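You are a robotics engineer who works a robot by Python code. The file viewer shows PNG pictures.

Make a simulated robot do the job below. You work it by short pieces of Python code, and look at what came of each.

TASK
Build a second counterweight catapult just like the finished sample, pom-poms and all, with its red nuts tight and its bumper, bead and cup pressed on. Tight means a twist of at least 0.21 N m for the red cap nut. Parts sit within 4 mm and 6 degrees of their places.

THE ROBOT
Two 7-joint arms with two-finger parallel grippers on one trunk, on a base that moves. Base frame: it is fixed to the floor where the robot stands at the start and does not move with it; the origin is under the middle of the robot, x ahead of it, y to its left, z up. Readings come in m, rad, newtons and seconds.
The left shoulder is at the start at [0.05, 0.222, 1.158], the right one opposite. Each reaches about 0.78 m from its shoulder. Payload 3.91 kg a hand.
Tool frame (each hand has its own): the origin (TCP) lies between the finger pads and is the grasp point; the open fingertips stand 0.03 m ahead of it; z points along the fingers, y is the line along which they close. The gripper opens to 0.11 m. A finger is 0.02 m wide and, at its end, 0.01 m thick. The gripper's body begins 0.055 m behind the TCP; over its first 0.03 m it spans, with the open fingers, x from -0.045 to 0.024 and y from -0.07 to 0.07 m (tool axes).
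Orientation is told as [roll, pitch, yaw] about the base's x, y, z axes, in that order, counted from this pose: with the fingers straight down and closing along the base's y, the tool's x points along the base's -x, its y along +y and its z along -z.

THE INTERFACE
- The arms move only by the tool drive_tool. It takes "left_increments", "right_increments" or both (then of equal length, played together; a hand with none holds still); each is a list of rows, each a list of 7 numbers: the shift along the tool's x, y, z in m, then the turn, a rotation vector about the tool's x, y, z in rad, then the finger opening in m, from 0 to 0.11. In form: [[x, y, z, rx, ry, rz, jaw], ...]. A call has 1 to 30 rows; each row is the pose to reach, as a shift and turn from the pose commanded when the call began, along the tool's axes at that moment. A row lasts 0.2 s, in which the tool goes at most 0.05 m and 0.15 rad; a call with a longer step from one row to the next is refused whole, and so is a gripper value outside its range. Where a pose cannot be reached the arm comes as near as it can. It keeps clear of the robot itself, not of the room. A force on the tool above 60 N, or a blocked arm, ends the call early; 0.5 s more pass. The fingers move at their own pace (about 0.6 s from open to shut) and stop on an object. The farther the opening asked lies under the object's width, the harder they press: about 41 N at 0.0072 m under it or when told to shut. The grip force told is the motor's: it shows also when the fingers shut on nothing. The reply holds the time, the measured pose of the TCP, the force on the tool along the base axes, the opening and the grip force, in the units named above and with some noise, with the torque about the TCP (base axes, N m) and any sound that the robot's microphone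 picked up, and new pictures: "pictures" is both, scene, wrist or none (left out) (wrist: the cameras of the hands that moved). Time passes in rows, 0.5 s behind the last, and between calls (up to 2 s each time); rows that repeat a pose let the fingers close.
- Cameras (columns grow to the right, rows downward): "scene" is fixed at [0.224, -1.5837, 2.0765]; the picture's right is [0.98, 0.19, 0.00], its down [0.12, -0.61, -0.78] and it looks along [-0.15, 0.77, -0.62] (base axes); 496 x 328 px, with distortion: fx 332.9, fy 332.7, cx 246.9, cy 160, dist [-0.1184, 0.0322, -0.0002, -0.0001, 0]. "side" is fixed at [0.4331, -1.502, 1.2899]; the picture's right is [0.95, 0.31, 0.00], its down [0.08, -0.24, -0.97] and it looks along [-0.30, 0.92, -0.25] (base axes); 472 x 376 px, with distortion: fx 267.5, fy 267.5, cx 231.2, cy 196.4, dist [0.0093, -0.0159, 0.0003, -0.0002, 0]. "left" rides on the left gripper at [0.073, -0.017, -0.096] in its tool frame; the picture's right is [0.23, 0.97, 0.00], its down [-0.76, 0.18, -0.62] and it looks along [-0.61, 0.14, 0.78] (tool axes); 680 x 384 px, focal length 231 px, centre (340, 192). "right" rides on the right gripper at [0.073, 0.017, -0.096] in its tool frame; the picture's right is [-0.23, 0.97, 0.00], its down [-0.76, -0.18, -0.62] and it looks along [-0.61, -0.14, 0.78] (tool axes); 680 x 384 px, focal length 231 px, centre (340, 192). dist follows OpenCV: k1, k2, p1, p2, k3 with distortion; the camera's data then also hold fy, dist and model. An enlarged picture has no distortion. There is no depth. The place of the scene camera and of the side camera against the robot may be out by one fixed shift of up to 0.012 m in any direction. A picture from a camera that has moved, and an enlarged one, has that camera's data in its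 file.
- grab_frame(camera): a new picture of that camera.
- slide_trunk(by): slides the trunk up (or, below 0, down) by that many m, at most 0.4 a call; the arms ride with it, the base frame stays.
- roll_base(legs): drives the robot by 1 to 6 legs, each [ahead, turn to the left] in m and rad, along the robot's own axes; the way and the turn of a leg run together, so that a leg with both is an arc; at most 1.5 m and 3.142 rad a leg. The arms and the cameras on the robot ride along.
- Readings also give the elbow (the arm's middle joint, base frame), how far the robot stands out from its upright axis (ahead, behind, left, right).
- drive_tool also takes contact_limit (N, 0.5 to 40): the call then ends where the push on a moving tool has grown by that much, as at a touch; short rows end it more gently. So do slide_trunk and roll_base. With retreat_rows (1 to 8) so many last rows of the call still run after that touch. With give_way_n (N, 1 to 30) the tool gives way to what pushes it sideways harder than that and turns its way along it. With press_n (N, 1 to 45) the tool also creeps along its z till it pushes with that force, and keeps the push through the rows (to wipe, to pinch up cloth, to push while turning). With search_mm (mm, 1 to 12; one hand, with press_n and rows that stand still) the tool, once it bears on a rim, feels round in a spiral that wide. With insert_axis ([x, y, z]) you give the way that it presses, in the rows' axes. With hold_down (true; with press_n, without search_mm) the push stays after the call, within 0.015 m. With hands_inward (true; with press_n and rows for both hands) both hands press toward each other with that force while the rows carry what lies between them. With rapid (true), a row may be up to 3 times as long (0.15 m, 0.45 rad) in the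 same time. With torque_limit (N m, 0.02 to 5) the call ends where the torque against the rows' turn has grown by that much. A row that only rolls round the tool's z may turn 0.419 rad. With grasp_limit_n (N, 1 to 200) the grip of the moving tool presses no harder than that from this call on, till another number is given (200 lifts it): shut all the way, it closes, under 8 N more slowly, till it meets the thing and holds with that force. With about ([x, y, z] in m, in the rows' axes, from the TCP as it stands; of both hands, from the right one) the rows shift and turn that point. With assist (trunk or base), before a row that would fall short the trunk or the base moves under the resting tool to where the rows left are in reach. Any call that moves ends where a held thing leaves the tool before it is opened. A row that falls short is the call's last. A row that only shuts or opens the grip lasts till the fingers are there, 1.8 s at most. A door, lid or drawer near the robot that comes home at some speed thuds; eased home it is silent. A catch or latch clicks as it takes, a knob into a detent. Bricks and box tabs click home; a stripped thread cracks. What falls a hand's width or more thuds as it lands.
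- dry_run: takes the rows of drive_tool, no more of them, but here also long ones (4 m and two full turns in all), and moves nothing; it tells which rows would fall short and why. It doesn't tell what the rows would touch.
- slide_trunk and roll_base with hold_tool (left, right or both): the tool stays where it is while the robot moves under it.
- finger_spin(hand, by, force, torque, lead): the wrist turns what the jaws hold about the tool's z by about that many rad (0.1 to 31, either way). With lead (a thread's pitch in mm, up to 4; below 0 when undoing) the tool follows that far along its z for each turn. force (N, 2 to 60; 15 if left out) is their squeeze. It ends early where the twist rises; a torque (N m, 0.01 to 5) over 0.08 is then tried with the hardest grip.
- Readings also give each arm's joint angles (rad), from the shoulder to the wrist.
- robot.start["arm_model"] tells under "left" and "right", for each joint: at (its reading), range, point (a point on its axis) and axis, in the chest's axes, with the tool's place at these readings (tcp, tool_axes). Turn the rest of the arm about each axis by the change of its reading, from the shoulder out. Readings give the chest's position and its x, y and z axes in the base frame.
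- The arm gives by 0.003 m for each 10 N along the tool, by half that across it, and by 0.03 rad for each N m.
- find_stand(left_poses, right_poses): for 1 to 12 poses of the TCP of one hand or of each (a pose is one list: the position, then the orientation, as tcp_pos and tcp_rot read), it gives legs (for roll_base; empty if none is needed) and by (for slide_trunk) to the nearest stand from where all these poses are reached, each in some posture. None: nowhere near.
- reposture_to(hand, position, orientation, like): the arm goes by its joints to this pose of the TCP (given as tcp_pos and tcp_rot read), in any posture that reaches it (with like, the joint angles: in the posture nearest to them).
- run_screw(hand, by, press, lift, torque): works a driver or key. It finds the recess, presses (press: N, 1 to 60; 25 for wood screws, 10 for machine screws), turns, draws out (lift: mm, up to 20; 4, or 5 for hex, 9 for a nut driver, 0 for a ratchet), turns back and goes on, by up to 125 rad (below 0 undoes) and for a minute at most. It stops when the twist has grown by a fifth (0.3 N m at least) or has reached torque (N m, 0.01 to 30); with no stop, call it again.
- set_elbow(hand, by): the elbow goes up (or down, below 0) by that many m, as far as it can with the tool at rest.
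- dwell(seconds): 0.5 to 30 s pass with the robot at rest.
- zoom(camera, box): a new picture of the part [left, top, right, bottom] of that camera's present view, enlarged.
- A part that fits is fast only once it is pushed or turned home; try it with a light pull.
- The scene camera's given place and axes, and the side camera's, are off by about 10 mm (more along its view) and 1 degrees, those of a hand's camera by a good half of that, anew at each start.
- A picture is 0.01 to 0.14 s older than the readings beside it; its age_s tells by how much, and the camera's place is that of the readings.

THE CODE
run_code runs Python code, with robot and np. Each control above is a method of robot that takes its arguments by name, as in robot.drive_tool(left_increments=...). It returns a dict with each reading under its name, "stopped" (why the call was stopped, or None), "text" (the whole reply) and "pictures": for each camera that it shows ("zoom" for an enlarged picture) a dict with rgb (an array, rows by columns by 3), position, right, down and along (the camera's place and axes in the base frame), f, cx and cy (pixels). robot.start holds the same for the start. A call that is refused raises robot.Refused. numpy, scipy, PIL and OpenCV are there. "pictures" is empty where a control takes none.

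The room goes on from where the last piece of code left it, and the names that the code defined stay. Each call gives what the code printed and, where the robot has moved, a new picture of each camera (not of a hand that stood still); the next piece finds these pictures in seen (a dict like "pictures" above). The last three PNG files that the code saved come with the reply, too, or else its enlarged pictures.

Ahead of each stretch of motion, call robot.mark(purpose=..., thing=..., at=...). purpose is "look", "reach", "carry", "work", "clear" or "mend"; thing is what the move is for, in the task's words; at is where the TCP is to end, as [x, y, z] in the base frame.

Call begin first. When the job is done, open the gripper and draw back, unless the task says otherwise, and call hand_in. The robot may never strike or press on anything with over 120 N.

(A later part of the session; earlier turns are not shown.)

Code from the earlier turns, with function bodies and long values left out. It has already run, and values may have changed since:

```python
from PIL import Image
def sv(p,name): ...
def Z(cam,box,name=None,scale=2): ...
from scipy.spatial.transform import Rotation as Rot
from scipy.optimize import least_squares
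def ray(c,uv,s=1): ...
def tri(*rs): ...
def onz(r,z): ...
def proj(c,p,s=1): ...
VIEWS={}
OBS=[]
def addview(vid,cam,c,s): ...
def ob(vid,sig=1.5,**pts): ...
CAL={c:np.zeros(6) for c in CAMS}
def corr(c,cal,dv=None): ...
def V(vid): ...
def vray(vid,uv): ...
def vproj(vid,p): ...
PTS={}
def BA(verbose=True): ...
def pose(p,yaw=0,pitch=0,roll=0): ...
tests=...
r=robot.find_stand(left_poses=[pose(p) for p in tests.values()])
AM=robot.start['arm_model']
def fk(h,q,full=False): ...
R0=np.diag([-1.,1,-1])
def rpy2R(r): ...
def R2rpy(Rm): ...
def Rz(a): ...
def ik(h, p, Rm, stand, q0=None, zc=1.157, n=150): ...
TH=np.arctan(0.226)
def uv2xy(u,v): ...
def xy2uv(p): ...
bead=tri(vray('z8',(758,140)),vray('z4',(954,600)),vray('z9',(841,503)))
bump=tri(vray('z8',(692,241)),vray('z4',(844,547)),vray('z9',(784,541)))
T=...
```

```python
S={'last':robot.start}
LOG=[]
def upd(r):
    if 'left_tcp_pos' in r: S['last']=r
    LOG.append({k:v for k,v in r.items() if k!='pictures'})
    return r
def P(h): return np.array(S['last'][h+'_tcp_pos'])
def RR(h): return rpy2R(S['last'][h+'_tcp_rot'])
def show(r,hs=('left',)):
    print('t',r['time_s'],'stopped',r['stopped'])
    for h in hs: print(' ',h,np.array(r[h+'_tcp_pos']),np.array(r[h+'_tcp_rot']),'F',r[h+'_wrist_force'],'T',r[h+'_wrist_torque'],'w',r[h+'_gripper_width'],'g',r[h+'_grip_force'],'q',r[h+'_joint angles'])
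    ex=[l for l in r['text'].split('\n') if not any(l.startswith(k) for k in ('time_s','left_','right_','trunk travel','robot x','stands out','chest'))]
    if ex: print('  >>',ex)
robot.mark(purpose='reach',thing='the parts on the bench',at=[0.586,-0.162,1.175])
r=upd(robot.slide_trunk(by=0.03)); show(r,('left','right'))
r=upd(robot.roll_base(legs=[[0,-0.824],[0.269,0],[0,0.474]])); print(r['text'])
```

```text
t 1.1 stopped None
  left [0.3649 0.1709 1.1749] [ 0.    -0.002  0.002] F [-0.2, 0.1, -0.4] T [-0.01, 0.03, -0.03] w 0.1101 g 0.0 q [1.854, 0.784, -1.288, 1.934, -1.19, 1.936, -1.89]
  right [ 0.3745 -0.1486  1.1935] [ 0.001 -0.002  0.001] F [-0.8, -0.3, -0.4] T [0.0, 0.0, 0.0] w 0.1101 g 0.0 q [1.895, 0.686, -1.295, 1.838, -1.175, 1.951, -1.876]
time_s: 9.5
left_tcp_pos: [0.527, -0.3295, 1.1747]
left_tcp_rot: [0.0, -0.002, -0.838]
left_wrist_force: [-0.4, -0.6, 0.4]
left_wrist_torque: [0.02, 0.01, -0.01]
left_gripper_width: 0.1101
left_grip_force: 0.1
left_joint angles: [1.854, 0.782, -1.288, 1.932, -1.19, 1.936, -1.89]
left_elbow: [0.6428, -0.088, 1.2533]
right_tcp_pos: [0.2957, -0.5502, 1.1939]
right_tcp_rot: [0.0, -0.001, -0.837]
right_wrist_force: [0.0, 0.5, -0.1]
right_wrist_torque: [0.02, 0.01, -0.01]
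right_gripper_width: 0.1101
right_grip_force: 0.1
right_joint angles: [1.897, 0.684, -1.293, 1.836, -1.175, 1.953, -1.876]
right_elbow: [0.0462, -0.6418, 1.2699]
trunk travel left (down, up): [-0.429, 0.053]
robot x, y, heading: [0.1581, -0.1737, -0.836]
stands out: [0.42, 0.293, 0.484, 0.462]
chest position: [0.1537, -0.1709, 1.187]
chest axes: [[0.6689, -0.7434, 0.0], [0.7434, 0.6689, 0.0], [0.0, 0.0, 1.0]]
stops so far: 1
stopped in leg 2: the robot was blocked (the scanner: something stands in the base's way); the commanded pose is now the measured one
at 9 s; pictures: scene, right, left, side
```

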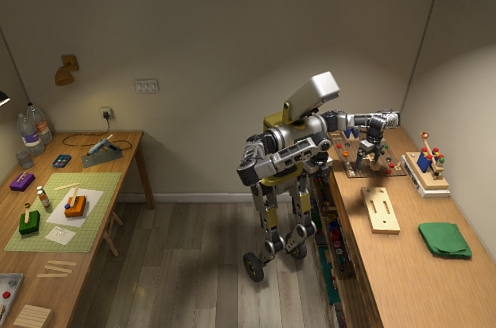

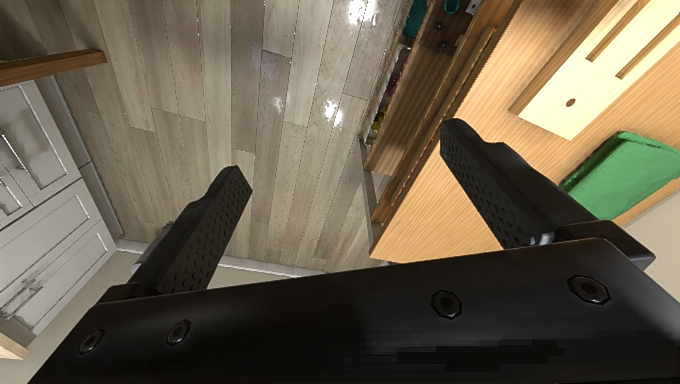

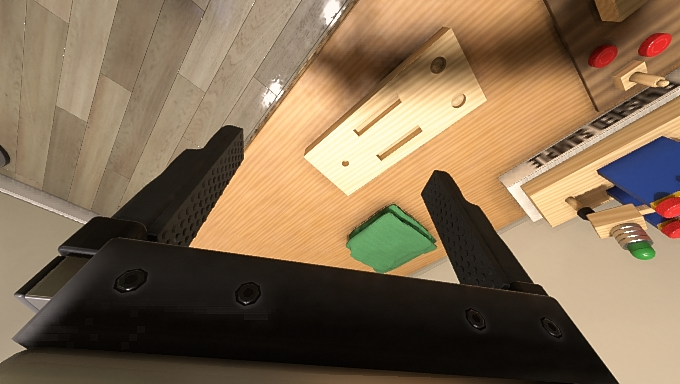

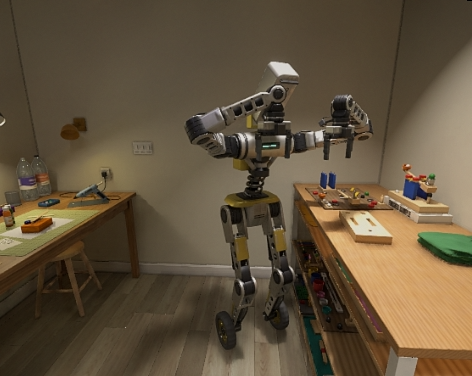

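```python
def ZV(vid,cam,box,name=None,scale=2):
    a=Z(cam,box,name,scale); addview(vid,cam,a,scale); return a
ZV('a1','left',[295,20,500,200],'a.png',2)
ZV('a2','left',[490,100,680,270],'b.png',2)
ZV('a3','right',[500,0,680,145],'c.png',2)
for v,l in [('a1','c1 c2 c3 c4 hole d1 d2 s1a s1b s1c s1d s2a s2b s2c s2d c1bot'),('a3','c3 c4 hole s1c s1d s2c s2d')]:
    print(v,{n:tuple(vproj(v,PTS[n]).round().astype(int).tolist()) for n in l.split()})
```

```text
a1 {'c1': (899, 24), 'c2': (1053, 335), 'c3': (460, 746), 'c4': (271, 580), 'hole': (449, 607), 'd1': (842, 185), 'd2': (931, 337), 's1a': (665, 311), 's1b': (688, 343), 's1c': (505, 493), 's1d': (480, 467), 's2a': (758, 440), 's2b': (779, 468), 's2c': (601, 596), 's2d': (579, 574), 'c1bot': (862, 18)}
a3 {'c3': (764, 748), 'c4': (489, 618), 'hole': (764, 547), 's1c': (876, 335), 's1d': (836, 315), 's2c': (1031, 425), 's2d': (995, 407)}
at 9 s; pictures: a.png, b.png, c.png
```

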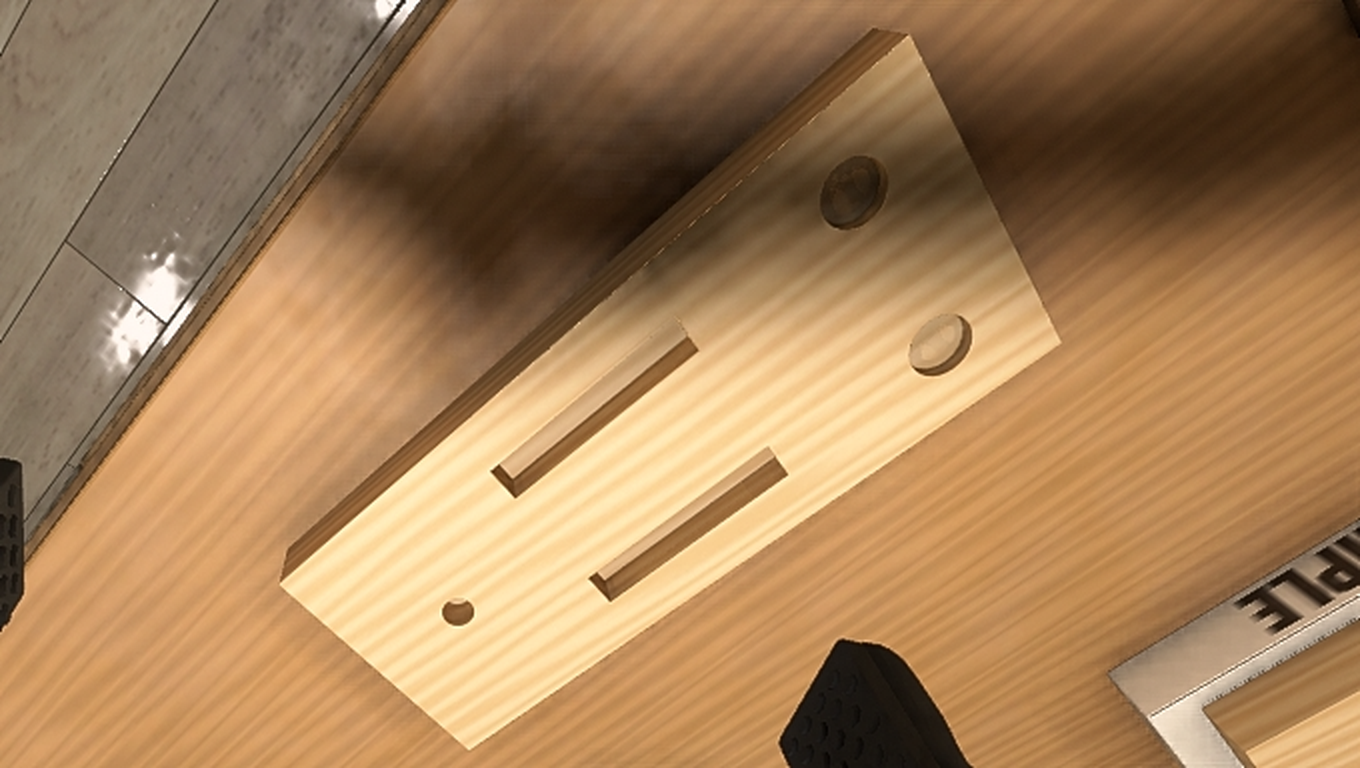

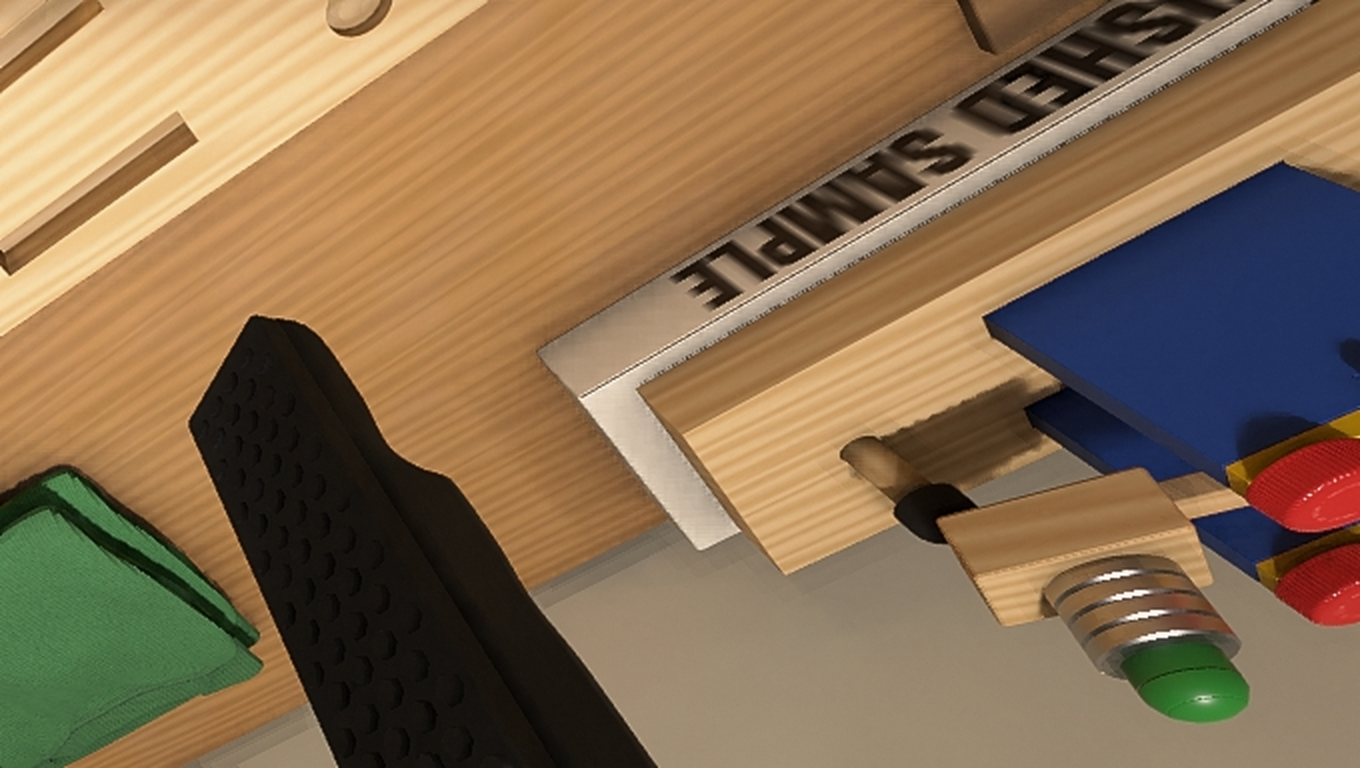

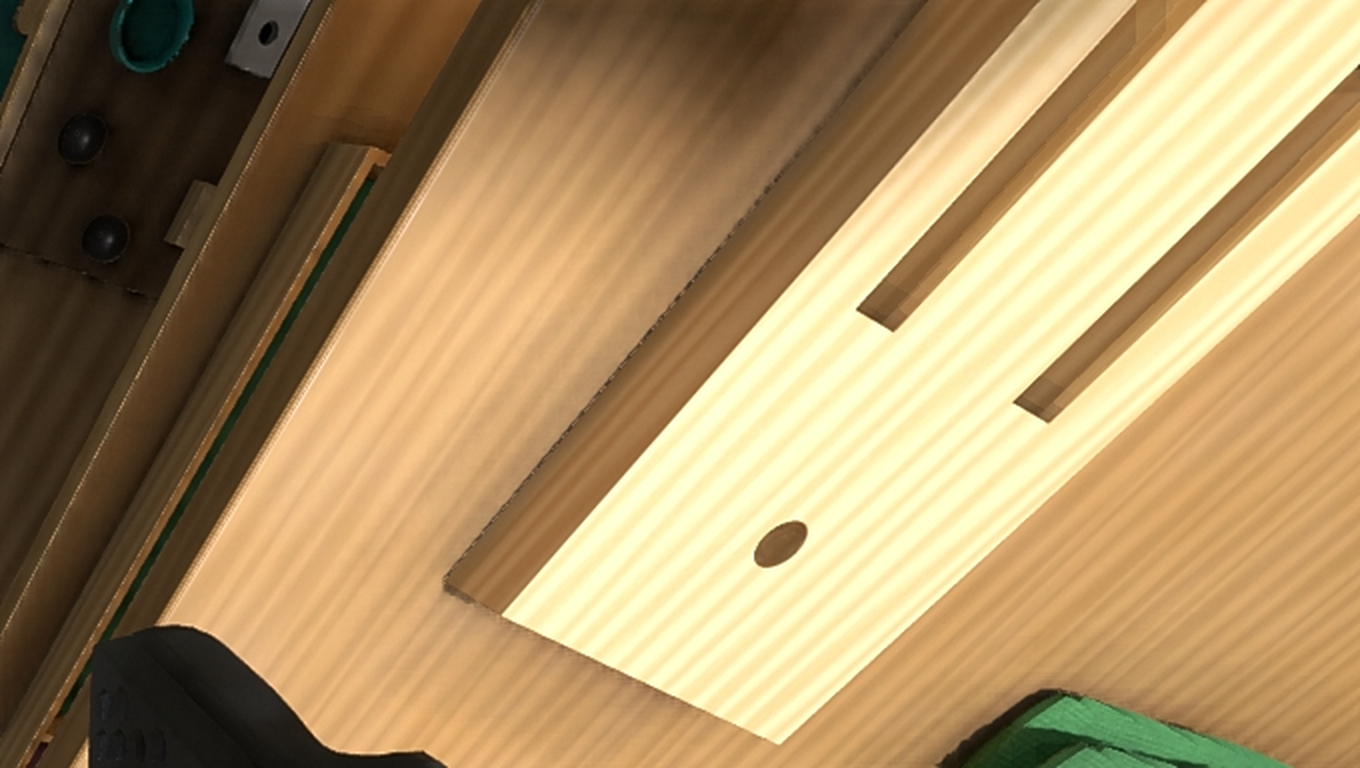

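```python
ob('a1',c1=(909,35),c2=(1061,342),c3=(470,750),c4=(280,584),hole=(458,611),d1=(853,192),d2=(940,344),s1a=(675,319),s1b=(698,349),s1c=(516,497),s1d=(490,471),s2a=(769,446),s2b=(788,473),s2c=(611,601),s2d=(588,578),c1bot=(874,28))
ob('a3',c3=(780,744),c4=(502,615),hole=(780,544),s1c=(894,332),s1d=(856,310),s2c=(1049,423),s2d=(1013,403))
ob('a2',sig=2.5,S_ub1=(1283,161),S_ub2=(984,317),S_b1=(974,574),S_b2=(1003,626),S_b4=(936,518),t2=(999,55))
BA(False)
robot.mark(purpose='reach',thing='the parts on the bench',at=[0.562,-0.171,1.175])
r=upd(robot.roll_base(legs=[[0,0.40]])); print(r['text'])
```

```text
scene [ 0.003  -0.0104  0.0034  0.0065 -0.008  -0.0107] sd [0.0049 0.0039 0.0071 0.0012 0.0027 0.0024]
side [ 0.0012 -0.0129 -0.0146 -0.0164  0.0059  0.0094] sd [0.0045 0.004  0.006  0.001  0.0031 0.0017]
left [-0.0043 -0.0013 -0.003  -0.0013  0.0072 -0.0016] sd [0.0021 0.0025 0.0032 0.0018 0.0022 0.0025]
right [-0.0005  0.0017  0.0075  0.0022 -0.0012  0.0012] sd [0.0016 0.0024 0.003  0.0019 0.0023 0.0025]
rms 1.3594359388863595
 big z9 yA1 [-10.2   0.7]
 big a2 t2 [-0.3 -4.4]
time_s: 11.4
left_tcp_pos: [0.558, -0.1683, 1.1747]
left_tcp_rot: [0.002, -0.001, -0.425]
left_wrist_force: [0.3, -0.7, -0.1]
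left_wrist_torque: [0.0, 0.0, 0.03]
left_gripper_width: 0.1101
left_grip_force: 0.1
left_joint angles: [1.854, 0.782, -1.288, 1.932, -1.192, 1.936, -1.89]
left_elbow: [0.5695, 0.0978, 1.2547]
right_tcp_pos: [0.4351, -0.4627, 1.1945]
right_tcp_rot: [0.0, 0.0, -0.427]
right_wrist_force: [-0.2, -0.1, 0.2]
right_wrist_torque: [-0.01, 0.0, 0.02]
right_gripper_width: 0.1101
right_grip_force: 0.1
right_joint angles: [1.895, 0.684, -1.293, 1.836, -1.175, 1.953, -1.876]
right_elbow: [0.2441, -0.6446, 1.2685]
trunk travel left (down, up): [-0.429, 0.053]
robot x, y, heading: [0.1545, -0.1707, -0.426]
stands out: [0.42, 0.293, 0.484, 0.461]
chest position: [0.1538, -0.1708, 1.187]
chest axes: [[0.9102, -0.4141, 0.0], [0.4141, 0.9102, -0.0001], [0.0001, 0.0001, 1.0]]
stops so far: 1
at 11 s; pictures: scene, right, left, side
```

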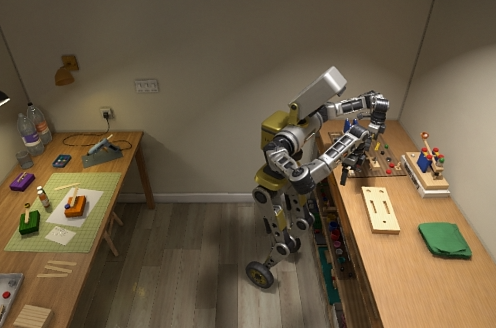

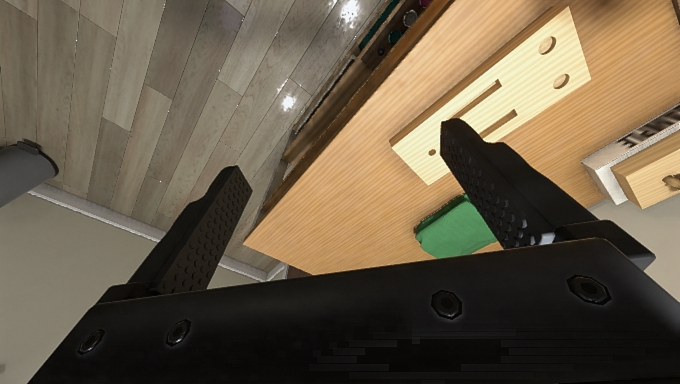

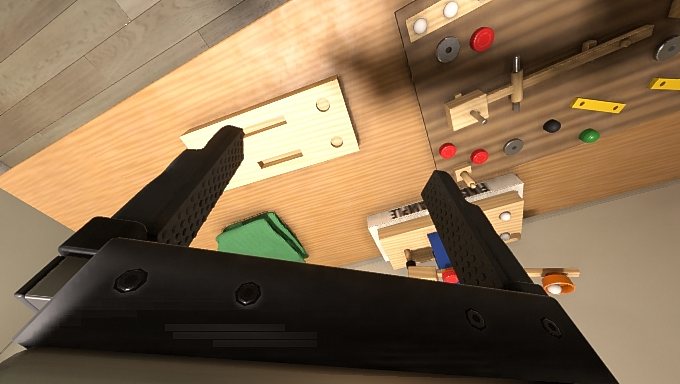

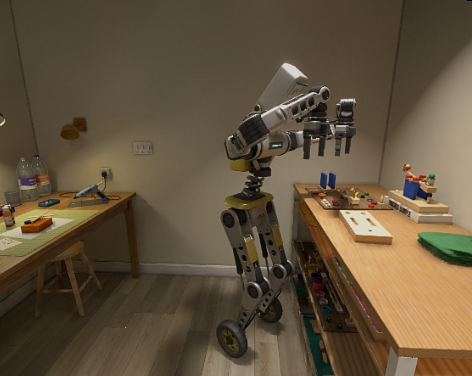

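```python
ZV('b1','left',[460,170,600,305],'a.png',2)
ZV('b2','left',[420,30,620,195],'b.png',2)
ZV('b3','left',[230,65,370,195],'c.png',2)
```

```text
at 11 s; pictures: a.png, b.png, c.png
```

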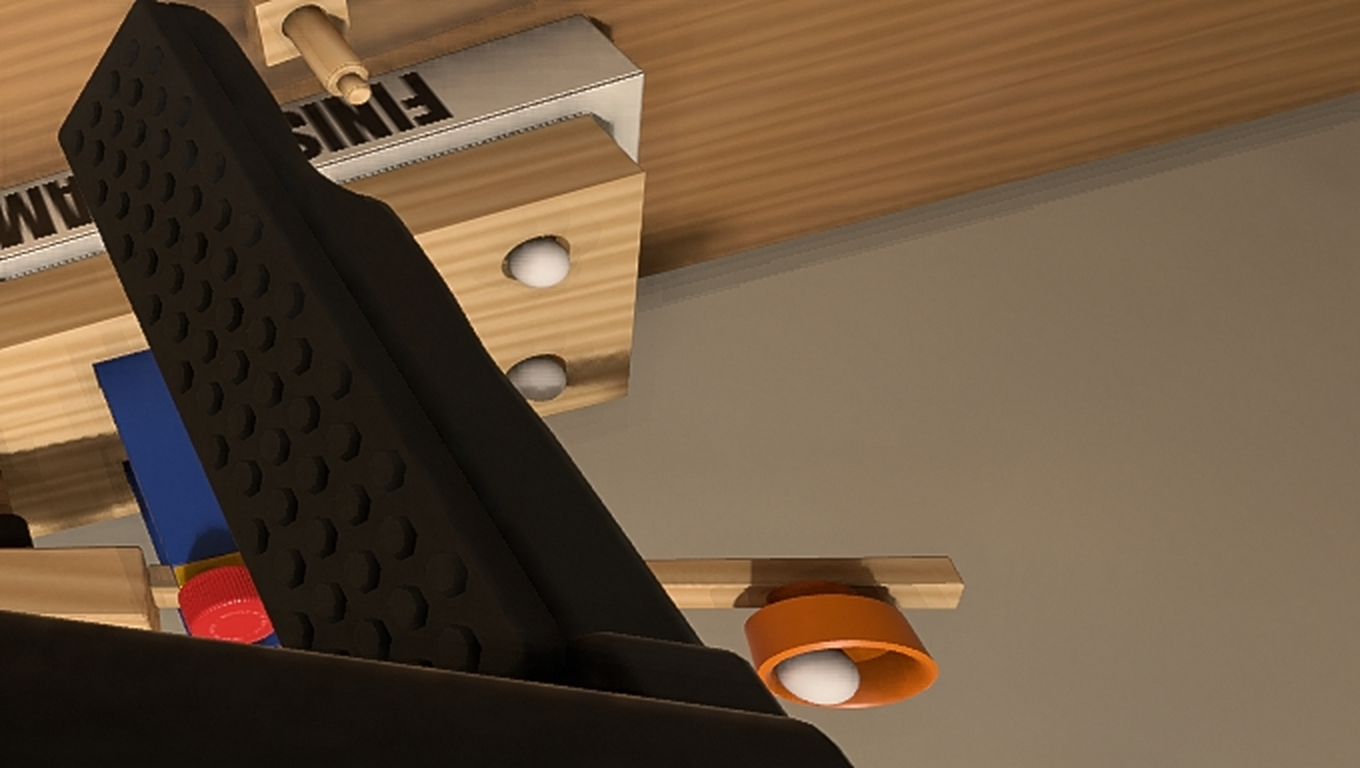

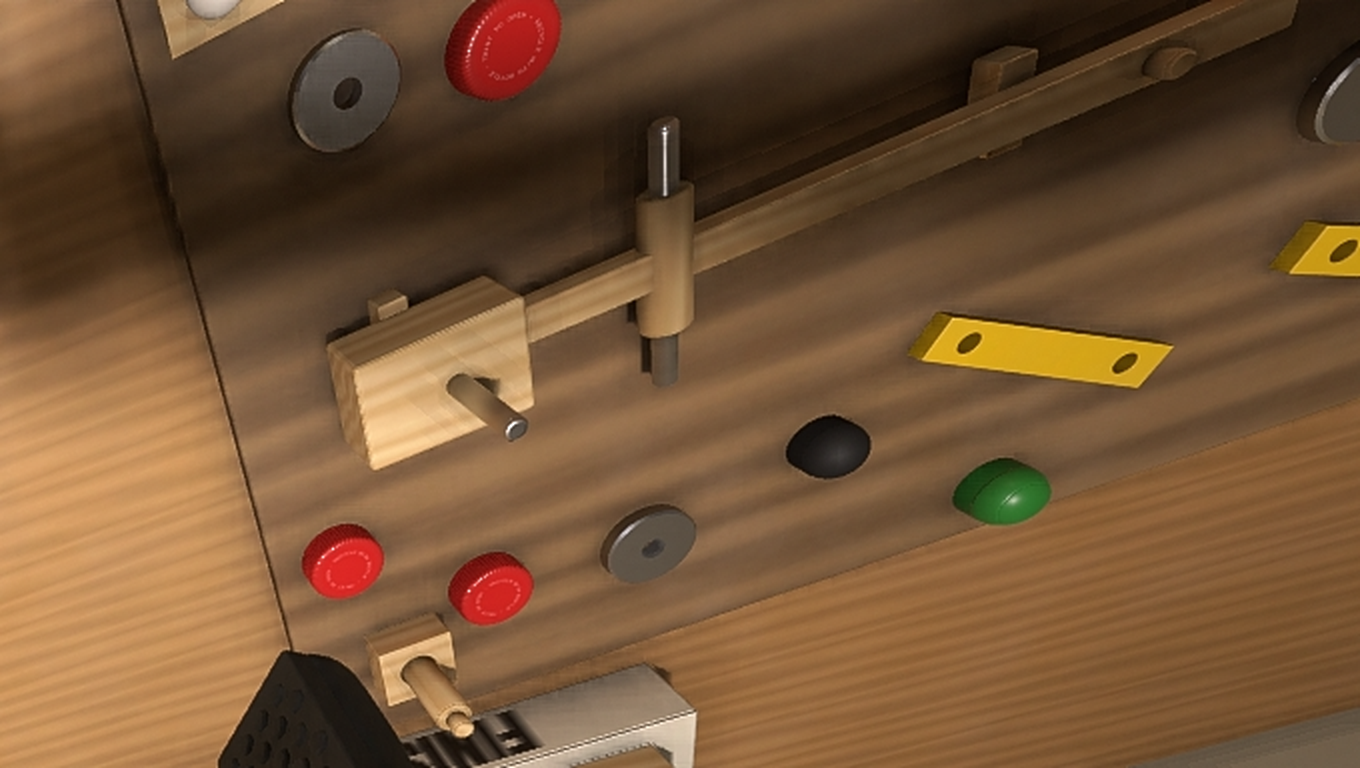

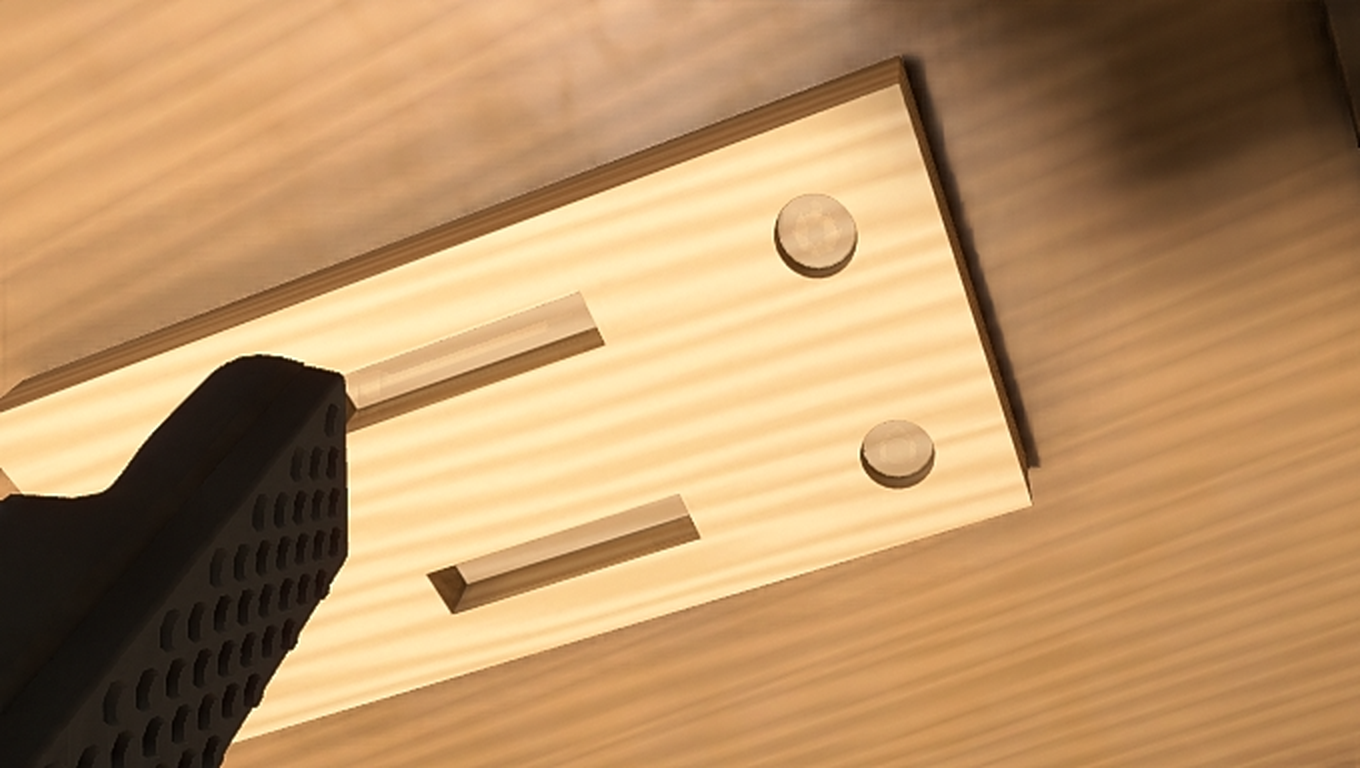

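```python
ob('b3',c1=(899,84),c2=(1032,505),c1bot=(901,57),d1=(816,236),d2=(897,454),s1a=(581,292),s1b=(606,345),s2a=(680,493),s2b=(701,539),s2c=(454,613),s2d=(426,574))
ob('b2',w1=(347,93),w2=(653,547),n1=(508,46),n2=(344,570),n3=(495,596),pin=(517,429),posttop=(462,726),blkA=(355,370),blkB=(373,470),blkC=(523,298),blkD=(534,403),yA1=(969,343),yA2=(1124,362),pb2=(173,58),peg=(1178,62))
ob('z4',blkC=(571,420),blkD=(590,484)); ob('z8',sig=2,blkC=(493,373),blkD=(597,370))
ob('b1',sig=2.5,S_pom=(539,262),S_pomcup=(818,677),S_ub1x=(93,365))
OBS[:]=[o for o in OBS if not(o[0]=='z9' and o[1]=='yA1')]
BA(False)
# camera in tool frame (nominal)
CT={}
for h in ['left','right']:
    c=robot.start['pictures'][h]; Rt=rpy2R(robot.start[h+'_tcp_rot']); pt=np.array(robot.start[h+'_tcp_pos'])
    print(h,Rt.T@(c['position']-pt),Rt.T@c['right'],Rt.T@c['down'],Rt.T@c['along'])
    acc=[]
    for vid in (['a1','a2','b1','b2','b3'] if h=='left' else ['a3']):
        c=VIEWS[vid]['c']; print(vid,c['position'],c['right'],c['along'])
for h in ['left','right']:
    c=seen[h] if False else r['pictures'].get(h)
print(r['pictures'].keys())
for i in range(3):
    g=robot.grab_frame(camera='left'); c=g['pictures']['left']; print(c['position'],c['right'],c['down'],c['along'],g.get('left_tcp_pos'))
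```

```text
scene [ 0.0051 -0.0066 -0.017   0.0065 -0.0087 -0.0122] sd [0.0032 0.0035 0.0037 0.0011 0.0016 0.0014]
side [ 0.0042 -0.0072 -0.0318 -0.0165  0.005   0.0082] sd [0.0023 0.0036 0.0027 0.001  0.0015 0.0015]
left [ 0.0005  0.0024  0.0017 -0.0016  0.0091 -0.0028] sd [0.0009 0.0022 0.0027 0.0015 0.0008 0.0011]
right [0.0031 0.0044 0.0116 0.002  0.0003 0.0001] sd [0.0008 0.0022 0.0027 0.0018 0.0013 0.0012]
rms 1.2931426140652047
 big z9 blkA [ 3.1 -1.9]
 big z9 yA2 [-3.2  1.8]
 big z8 n2 [0.6 3.5]
 big z4 blkC [0.6 3.7]
 big a2 t2 [-0.3 -3.9]
left [ 0.0707 -0.0188 -0.0955] [0.2294 0.9733 0.0001] [-0.763   0.1799 -0.621 ] [-0.6044  0.1423  0.7838]
a1 [ 0.4669 -0.2877  1.2702] [ 0.5714  0.8207 -0.0007] [ 0.5119 -0.357  -0.7813]
a2 [ 0.4669 -0.2877  1.2702] [ 0.5714  0.8207 -0.0007] [ 0.5119 -0.357  -0.7813]
b1 [ 0.488  -0.1545  1.2702] [ 0.1959  0.9806 -0.0015] [ 0.6109 -0.1232 -0.782 ]
b2 [ 0.488  -0.1545  1.2702] [ 0.1959  0.9806 -0.0015] [ 0.6109 -0.1232 -0.782 ]
b3 [ 0.488  -0.1545  1.2702] [ 0.1959  0.9806 -0.0015] [ 0.6109 -0.1232 -0.782 ]
right [ 0.0722  0.0173 -0.0973] [-0.2292  0.9734  0.0014] [-0.7616 -0.1783 -0.6231] [-0.6062 -0.1439  0.7822]
a3 [ 0.2602 -0.4858  1.2917] [0.8761 0.4822 0.0004] [ 0.3006 -0.5454 -0.7825]
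dict_keys(['scene'])
[ 0.488  -0.1545  1.2702] [ 0.1959  0.9806 -0.0015] [ 0.7671 -0.1523  0.6232] [ 0.6109 -0.1232 -0.782 ] None
[ 0.488  -0.1545  1.2702] [ 0.1959  0.9806 -0.0015] [ 0.7671 -0.1523  0.6232] [ 0.6109 -0.1232 -0.782 ] None
[ 0.488  -0.1545  1.2702] [ 0.1959  0.9806 -0.0015] [ 0.7671 -0.1523  0.6232] [ 0.6109 -0.1232 -0.782 ] None
at 11 s; pictures: none, as the robot has not moved
```

```python
MOUNT={}
for h,sg in [('left',1),('right',-1)]:
    rt=np.array([0.2282*sg,0.9736,0]); al=np.array([-0.6079,0.1425*sg,0.7811]); rt/=np.linalg.norm(rt); al-=rt*(al@rt); al/=np.linalg.norm(al); dn=np.cross(al,rt)
    MOUNT[h]=(np.array([0.073,-0.0171*sg,-0.096]),np.stack([rt,dn,al],1))
def toolpose(h,c=None):
    if c is None: c=robot.grab_frame(camera=h)['pictures'][h]
    Rm=np.stack([c['right'],c['down'],c['along']],1); U,_,Vt=np.linalg.svd(Rm); Rm=U@Vt
    Rt=Rm@MOUNT[h][1].T
    return np.array(c['position'])-Rt@MOUNT[h][0],Rt
for h in MOUNT:
    p,Rt=toolpose(h); print(h,p,R2rpy(Rt),P(h),S['last'][h+'_tcp_rot'])
def montage(ims,name,cols=2):
    w=max(i.width for i in ims);hh=max(i.height for i in ims);rows=(len(ims)+cols-1)//cols
    M=Image.new('RGB',(w*cols,hh*rows))
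    for k,i in enumerate(ims): M.paste(i,((k%cols)*w,(k//cols)*hh))
    M.save(name)
def gam(a,g=0.5): return Image.fromarray((255*(a['rgb']/255.)**g).astype(np.uint8))
ims=[]
for vid,h,box in [('fL1','left',[190,115,290,175]),('fL2','left',[380,155,480,215]),('fR1','right',[190,150,290,210]),('fR2','right',[400,110,500,170])]:
    a=ZV(vid,h,box,None,1); ims.append(gam(a))
montage(ims,'a.png')
```

```text
left [ 0.5614 -0.1693  1.1741] [-0.0018  0.0011 -0.4274] [ 0.558  -0.1683  1.1747] [0.002, -0.001, -0.425]
right [ 0.4354 -0.4631  1.195 ] [-0.0007  0.0025 -0.4252] [ 0.4351 -0.4627  1.1945] [0.0, 0.0, -0.427]
at 11 s; pictures: a.png
```

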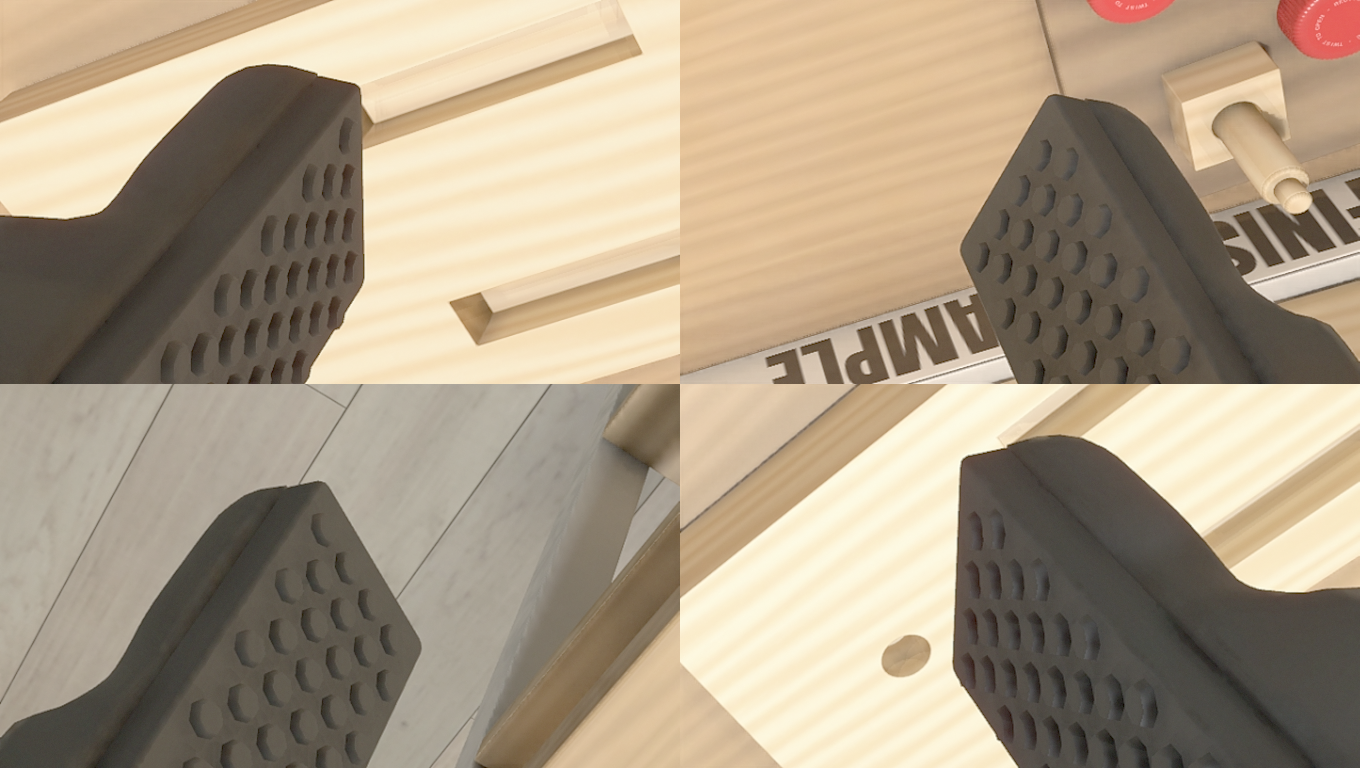

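```python
for i in range(5):
    r=upd(robot.dwell(seconds=0.5))
    for h in ['left','right']:
        p,Rt=toolpose(h); st=r['robot x, y, heading']; ch=np.array(r['chest position']); A=np.array(r['chest axes']).T
        pf,Rf=fk(h,r[h+'_joint angles'])
        print(h,p,R2rpy(Rt),P(h),r[h+'_tcp_rot'],ch+A@pf,st,ch)
```

```text
left [ 0.5613 -0.1693  1.1741] [-0.0017  0.0011 -0.4272] [ 0.558  -0.1682  1.1747] [0.002, -0.001, -0.425] [ 0.5579 -0.1663  1.175 ] [0.1545, -0.1707, -0.424] [ 0.1537 -0.1709  1.187 ]
right [ 0.4353 -0.4631  1.1949] [-0.0007  0.0026 -0.4247] [ 0.435  -0.4628  1.1944] [0.0, 0.0, -0.427] [ 0.4339 -0.4617  1.1941] [0.1545, -0.1707, -0.424] [ 0.1537 -0.1709  1.187 ]
left [ 0.5613 -0.1692  1.1742] [-0.0017  0.0011 -0.4271] [ 0.558  -0.1681  1.1747] [0.002, -0.001, -0.425] [ 0.5579 -0.1662  1.175 ] [0.1544, -0.1707, -0.424] [ 0.1537 -0.1708  1.187 ]
right [ 0.4353 -0.4631  1.195 ] [-0.0006  0.0027 -0.4248] [ 0.4351 -0.4628  1.1944] [0.0, 0.0, -0.427] [ 0.4339 -0.4616  1.1941] [0.1544, -0.1707, -0.424] [ 0.1537 -0.1708  1.187 ]
left [ 0.5614 -0.1692  1.1742] [-0.0018  0.001  -0.427 ] [ 0.558  -0.1681  1.1747] [0.002, -0.001, -0.425] [ 0.5579 -0.1662  1.175 ] [0.1544, -0.1707, -0.424] [ 0.1537 -0.1708  1.187 ]
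right [ 0.4353 -0.4631  1.195 ] [-0.0007  0.0026 -0.4247] [ 0.4351 -0.4628  1.1944] [-0.001, 0.0, -0.426] [ 0.4339 -0.4616  1.1941] [0.1544, -0.1707, -0.424] [ 0.1537 -0.1708  1.187 ]
left [ 0.5614 -0.1692  1.1742] [-0.0018  0.001  -0.427 ] [ 0.558  -0.1681  1.1747] [0.002, -0.001, -0.425] [ 0.5579 -0.1662  1.175 ] [0.1544, -0.1707, -0.424] [ 0.1537 -0.1708  1.187 ]
right [ 0.4354 -0.4631  1.195 ] [-0.0007  0.0026 -0.4247] [ 0.4351 -0.4628  1.1944] [-0.001, 0.0, -0.426] [ 0.4339 -0.4616  1.1941] [0.1544, -0.1707, -0.424] [ 0.1537 -0.1708  1.187 ]
left [ 0.5613 -0.1692  1.1741] [-0.0018  0.001  -0.427 ] [ 0.558  -0.1681  1.1747] [0.002, -0.001, -0.425] [ 0.5579 -0.1662  1.175 ] [0.1544, -0.1707, -0.424] [ 0.1537 -0.1708  1.187 ]
right [ 0.4354 -0.4631  1.195 ] [-0.0007  0.0026 -0.4247] [ 0.4351 -0.4628  1.1944] [-0.001, 0.0, -0.426] [ 0.4339 -0.4616  1.1941] [0.1544, -0.1707, -0.424] [ 0.1537 -0.1708  1.187 ]
at 14 s; pictures: scene, side
```

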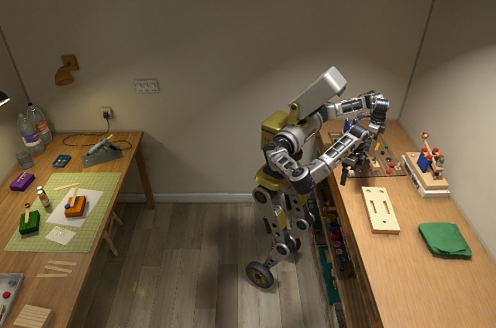

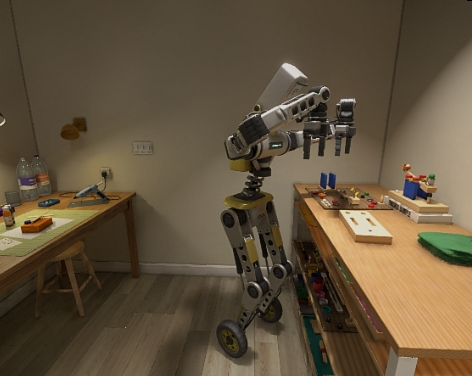

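```python
def camtool(vid,cal=None):
    v=VIEWS[vid]; h=v['cam']; c=dict(v['c']); c.update(position=MOUNT[h][0],right=MOUNT[h][1][:,0],down=MOUNT[h][1][:,1],along=MOUNT[h][1][:,2])
    return corr(c,CAL[h] if cal is None else cal)
def tray_(vid,uv): return ray(camtool(vid),uv,VIEWS[vid]['s'])
def onax(r,i,val): o,d=r; return o+d*(val-o[i])/d[i]
FOBS=[('fL1',(361,84),(0.01,-0.055,0.03)),('fL1',(365,281),(-0.01,-0.055,0.03)),('fL2',(375,92),(0.01,0.055,0.03)),('fL2',(278,247),(-0.01,0.055,0.03)),
      ('fR1',(324,94),(0.01,-0.055,0.03)),('fR1',(423,268),(-0.01,-0.055,0.03)),('fR2',(282,72),(0.01,0.055,0.03)),('fR2',(272,284),(-0.01,0.055,0.03))]
for v,uv,p in FOBS: print(v,onax(tray_(v,uv),1,p[1]),onax(tray_(v,uv),2,0.03))
for h in ['left','right']:
    def f(x): return np.concatenate([(proj(camtool(v,x),np.array(p),1)-uv)/2 for v,uv,p in FOBS if VIEWS[v]['cam']==h]+[x/np.array([.005]*3+[.01]*3)])
    s=least_squares(f,np.zeros(6),x_scale=0.001); print(h,s.x,s.fun.round(1))
```

```text
fL1 [ 0.0067 -0.055   0.0262] [ 0.0048 -0.0562  0.03  ]
fL1 [-0.0135 -0.055   0.0263] [-0.016  -0.0562  0.03  ]
fL2 [0.0126 0.055  0.015 ] [0.0048 0.0646 0.03  ]
fL2 [-0.0064  0.055   0.0157] [-0.0162  0.0641  0.03  ]
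fR1 [ 0.0073 -0.055   0.0229] [ 0.0039 -0.0596  0.03  ]
fR1 [-0.0124 -0.055   0.0222] [-0.0176 -0.0601  0.03  ]
fR2 [0.0097 0.055  0.0177] [0.0037 0.0593 0.03  ]
fR2 [-0.0089  0.055   0.0181] [-0.0167  0.0591  0.03  ]
left [-0.0001 -0.0059  0.01   -0.0149 -0.0028 -0.0066] [-0.2 -1.8  0.9  2.  -0.4 -1.5 -0.3  1.6 -0.  -1.2  2.  -1.5 -0.3 -0.7]
right [-0.0006 -0.0029  0.0174 -0.004   0.0149  0.0054] [-0.9 -0.2  1.7 -0.1 -0.2 -2.  -0.4  2.4 -0.1 -0.6  3.5 -0.4  1.5  0.5]
at 14 s; pictures: none, as the robot has not moved
```

```python
a=ZV('g1','side',[295,105,365,161],None,2.4); gam(a,0.6).resize((int(a['rgb'].shape[1]*2.4),int(a['rgb'].shape[0]*2.4)),Image.LANCZOS).save('a.png')
a=ZV('g2','scene',[330,125,410,190],None,2.4); gam(a,0.6).resize((int(a['rgb'].shape[1]*2.4),int(a['rgb'].shape[0]*2.4)),Image.LANCZOS).save('b.png')
for h in ['left','right']:
    p,Rt=P(h),RR(h)
    for v in ['g1','g2']:
        print(h,v,[vproj(v,p+Rt@np.array([x,y,0.03])).round().tolist() for y in(-0.055,0.055) for x in (0.01,-0.01)])
```

```text
left g1 [[635.0, 841.0], [706.0, 847.0], [777.0, 804.0], [845.0, 809.0]]
left g2 [[507.0, 309.0], [554.0, 326.0], [600.0, 187.0], [646.0, 203.0]]
right g1 [[139.0, 897.0], [220.0, 905.0], [350.0, 849.0], [428.0, 856.0]]
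right g2 [[219.0, 701.0], [272.0, 723.0], [340.0, 542.0], [391.0, 563.0]]
at 14 s; pictures: a.png, b.png
```

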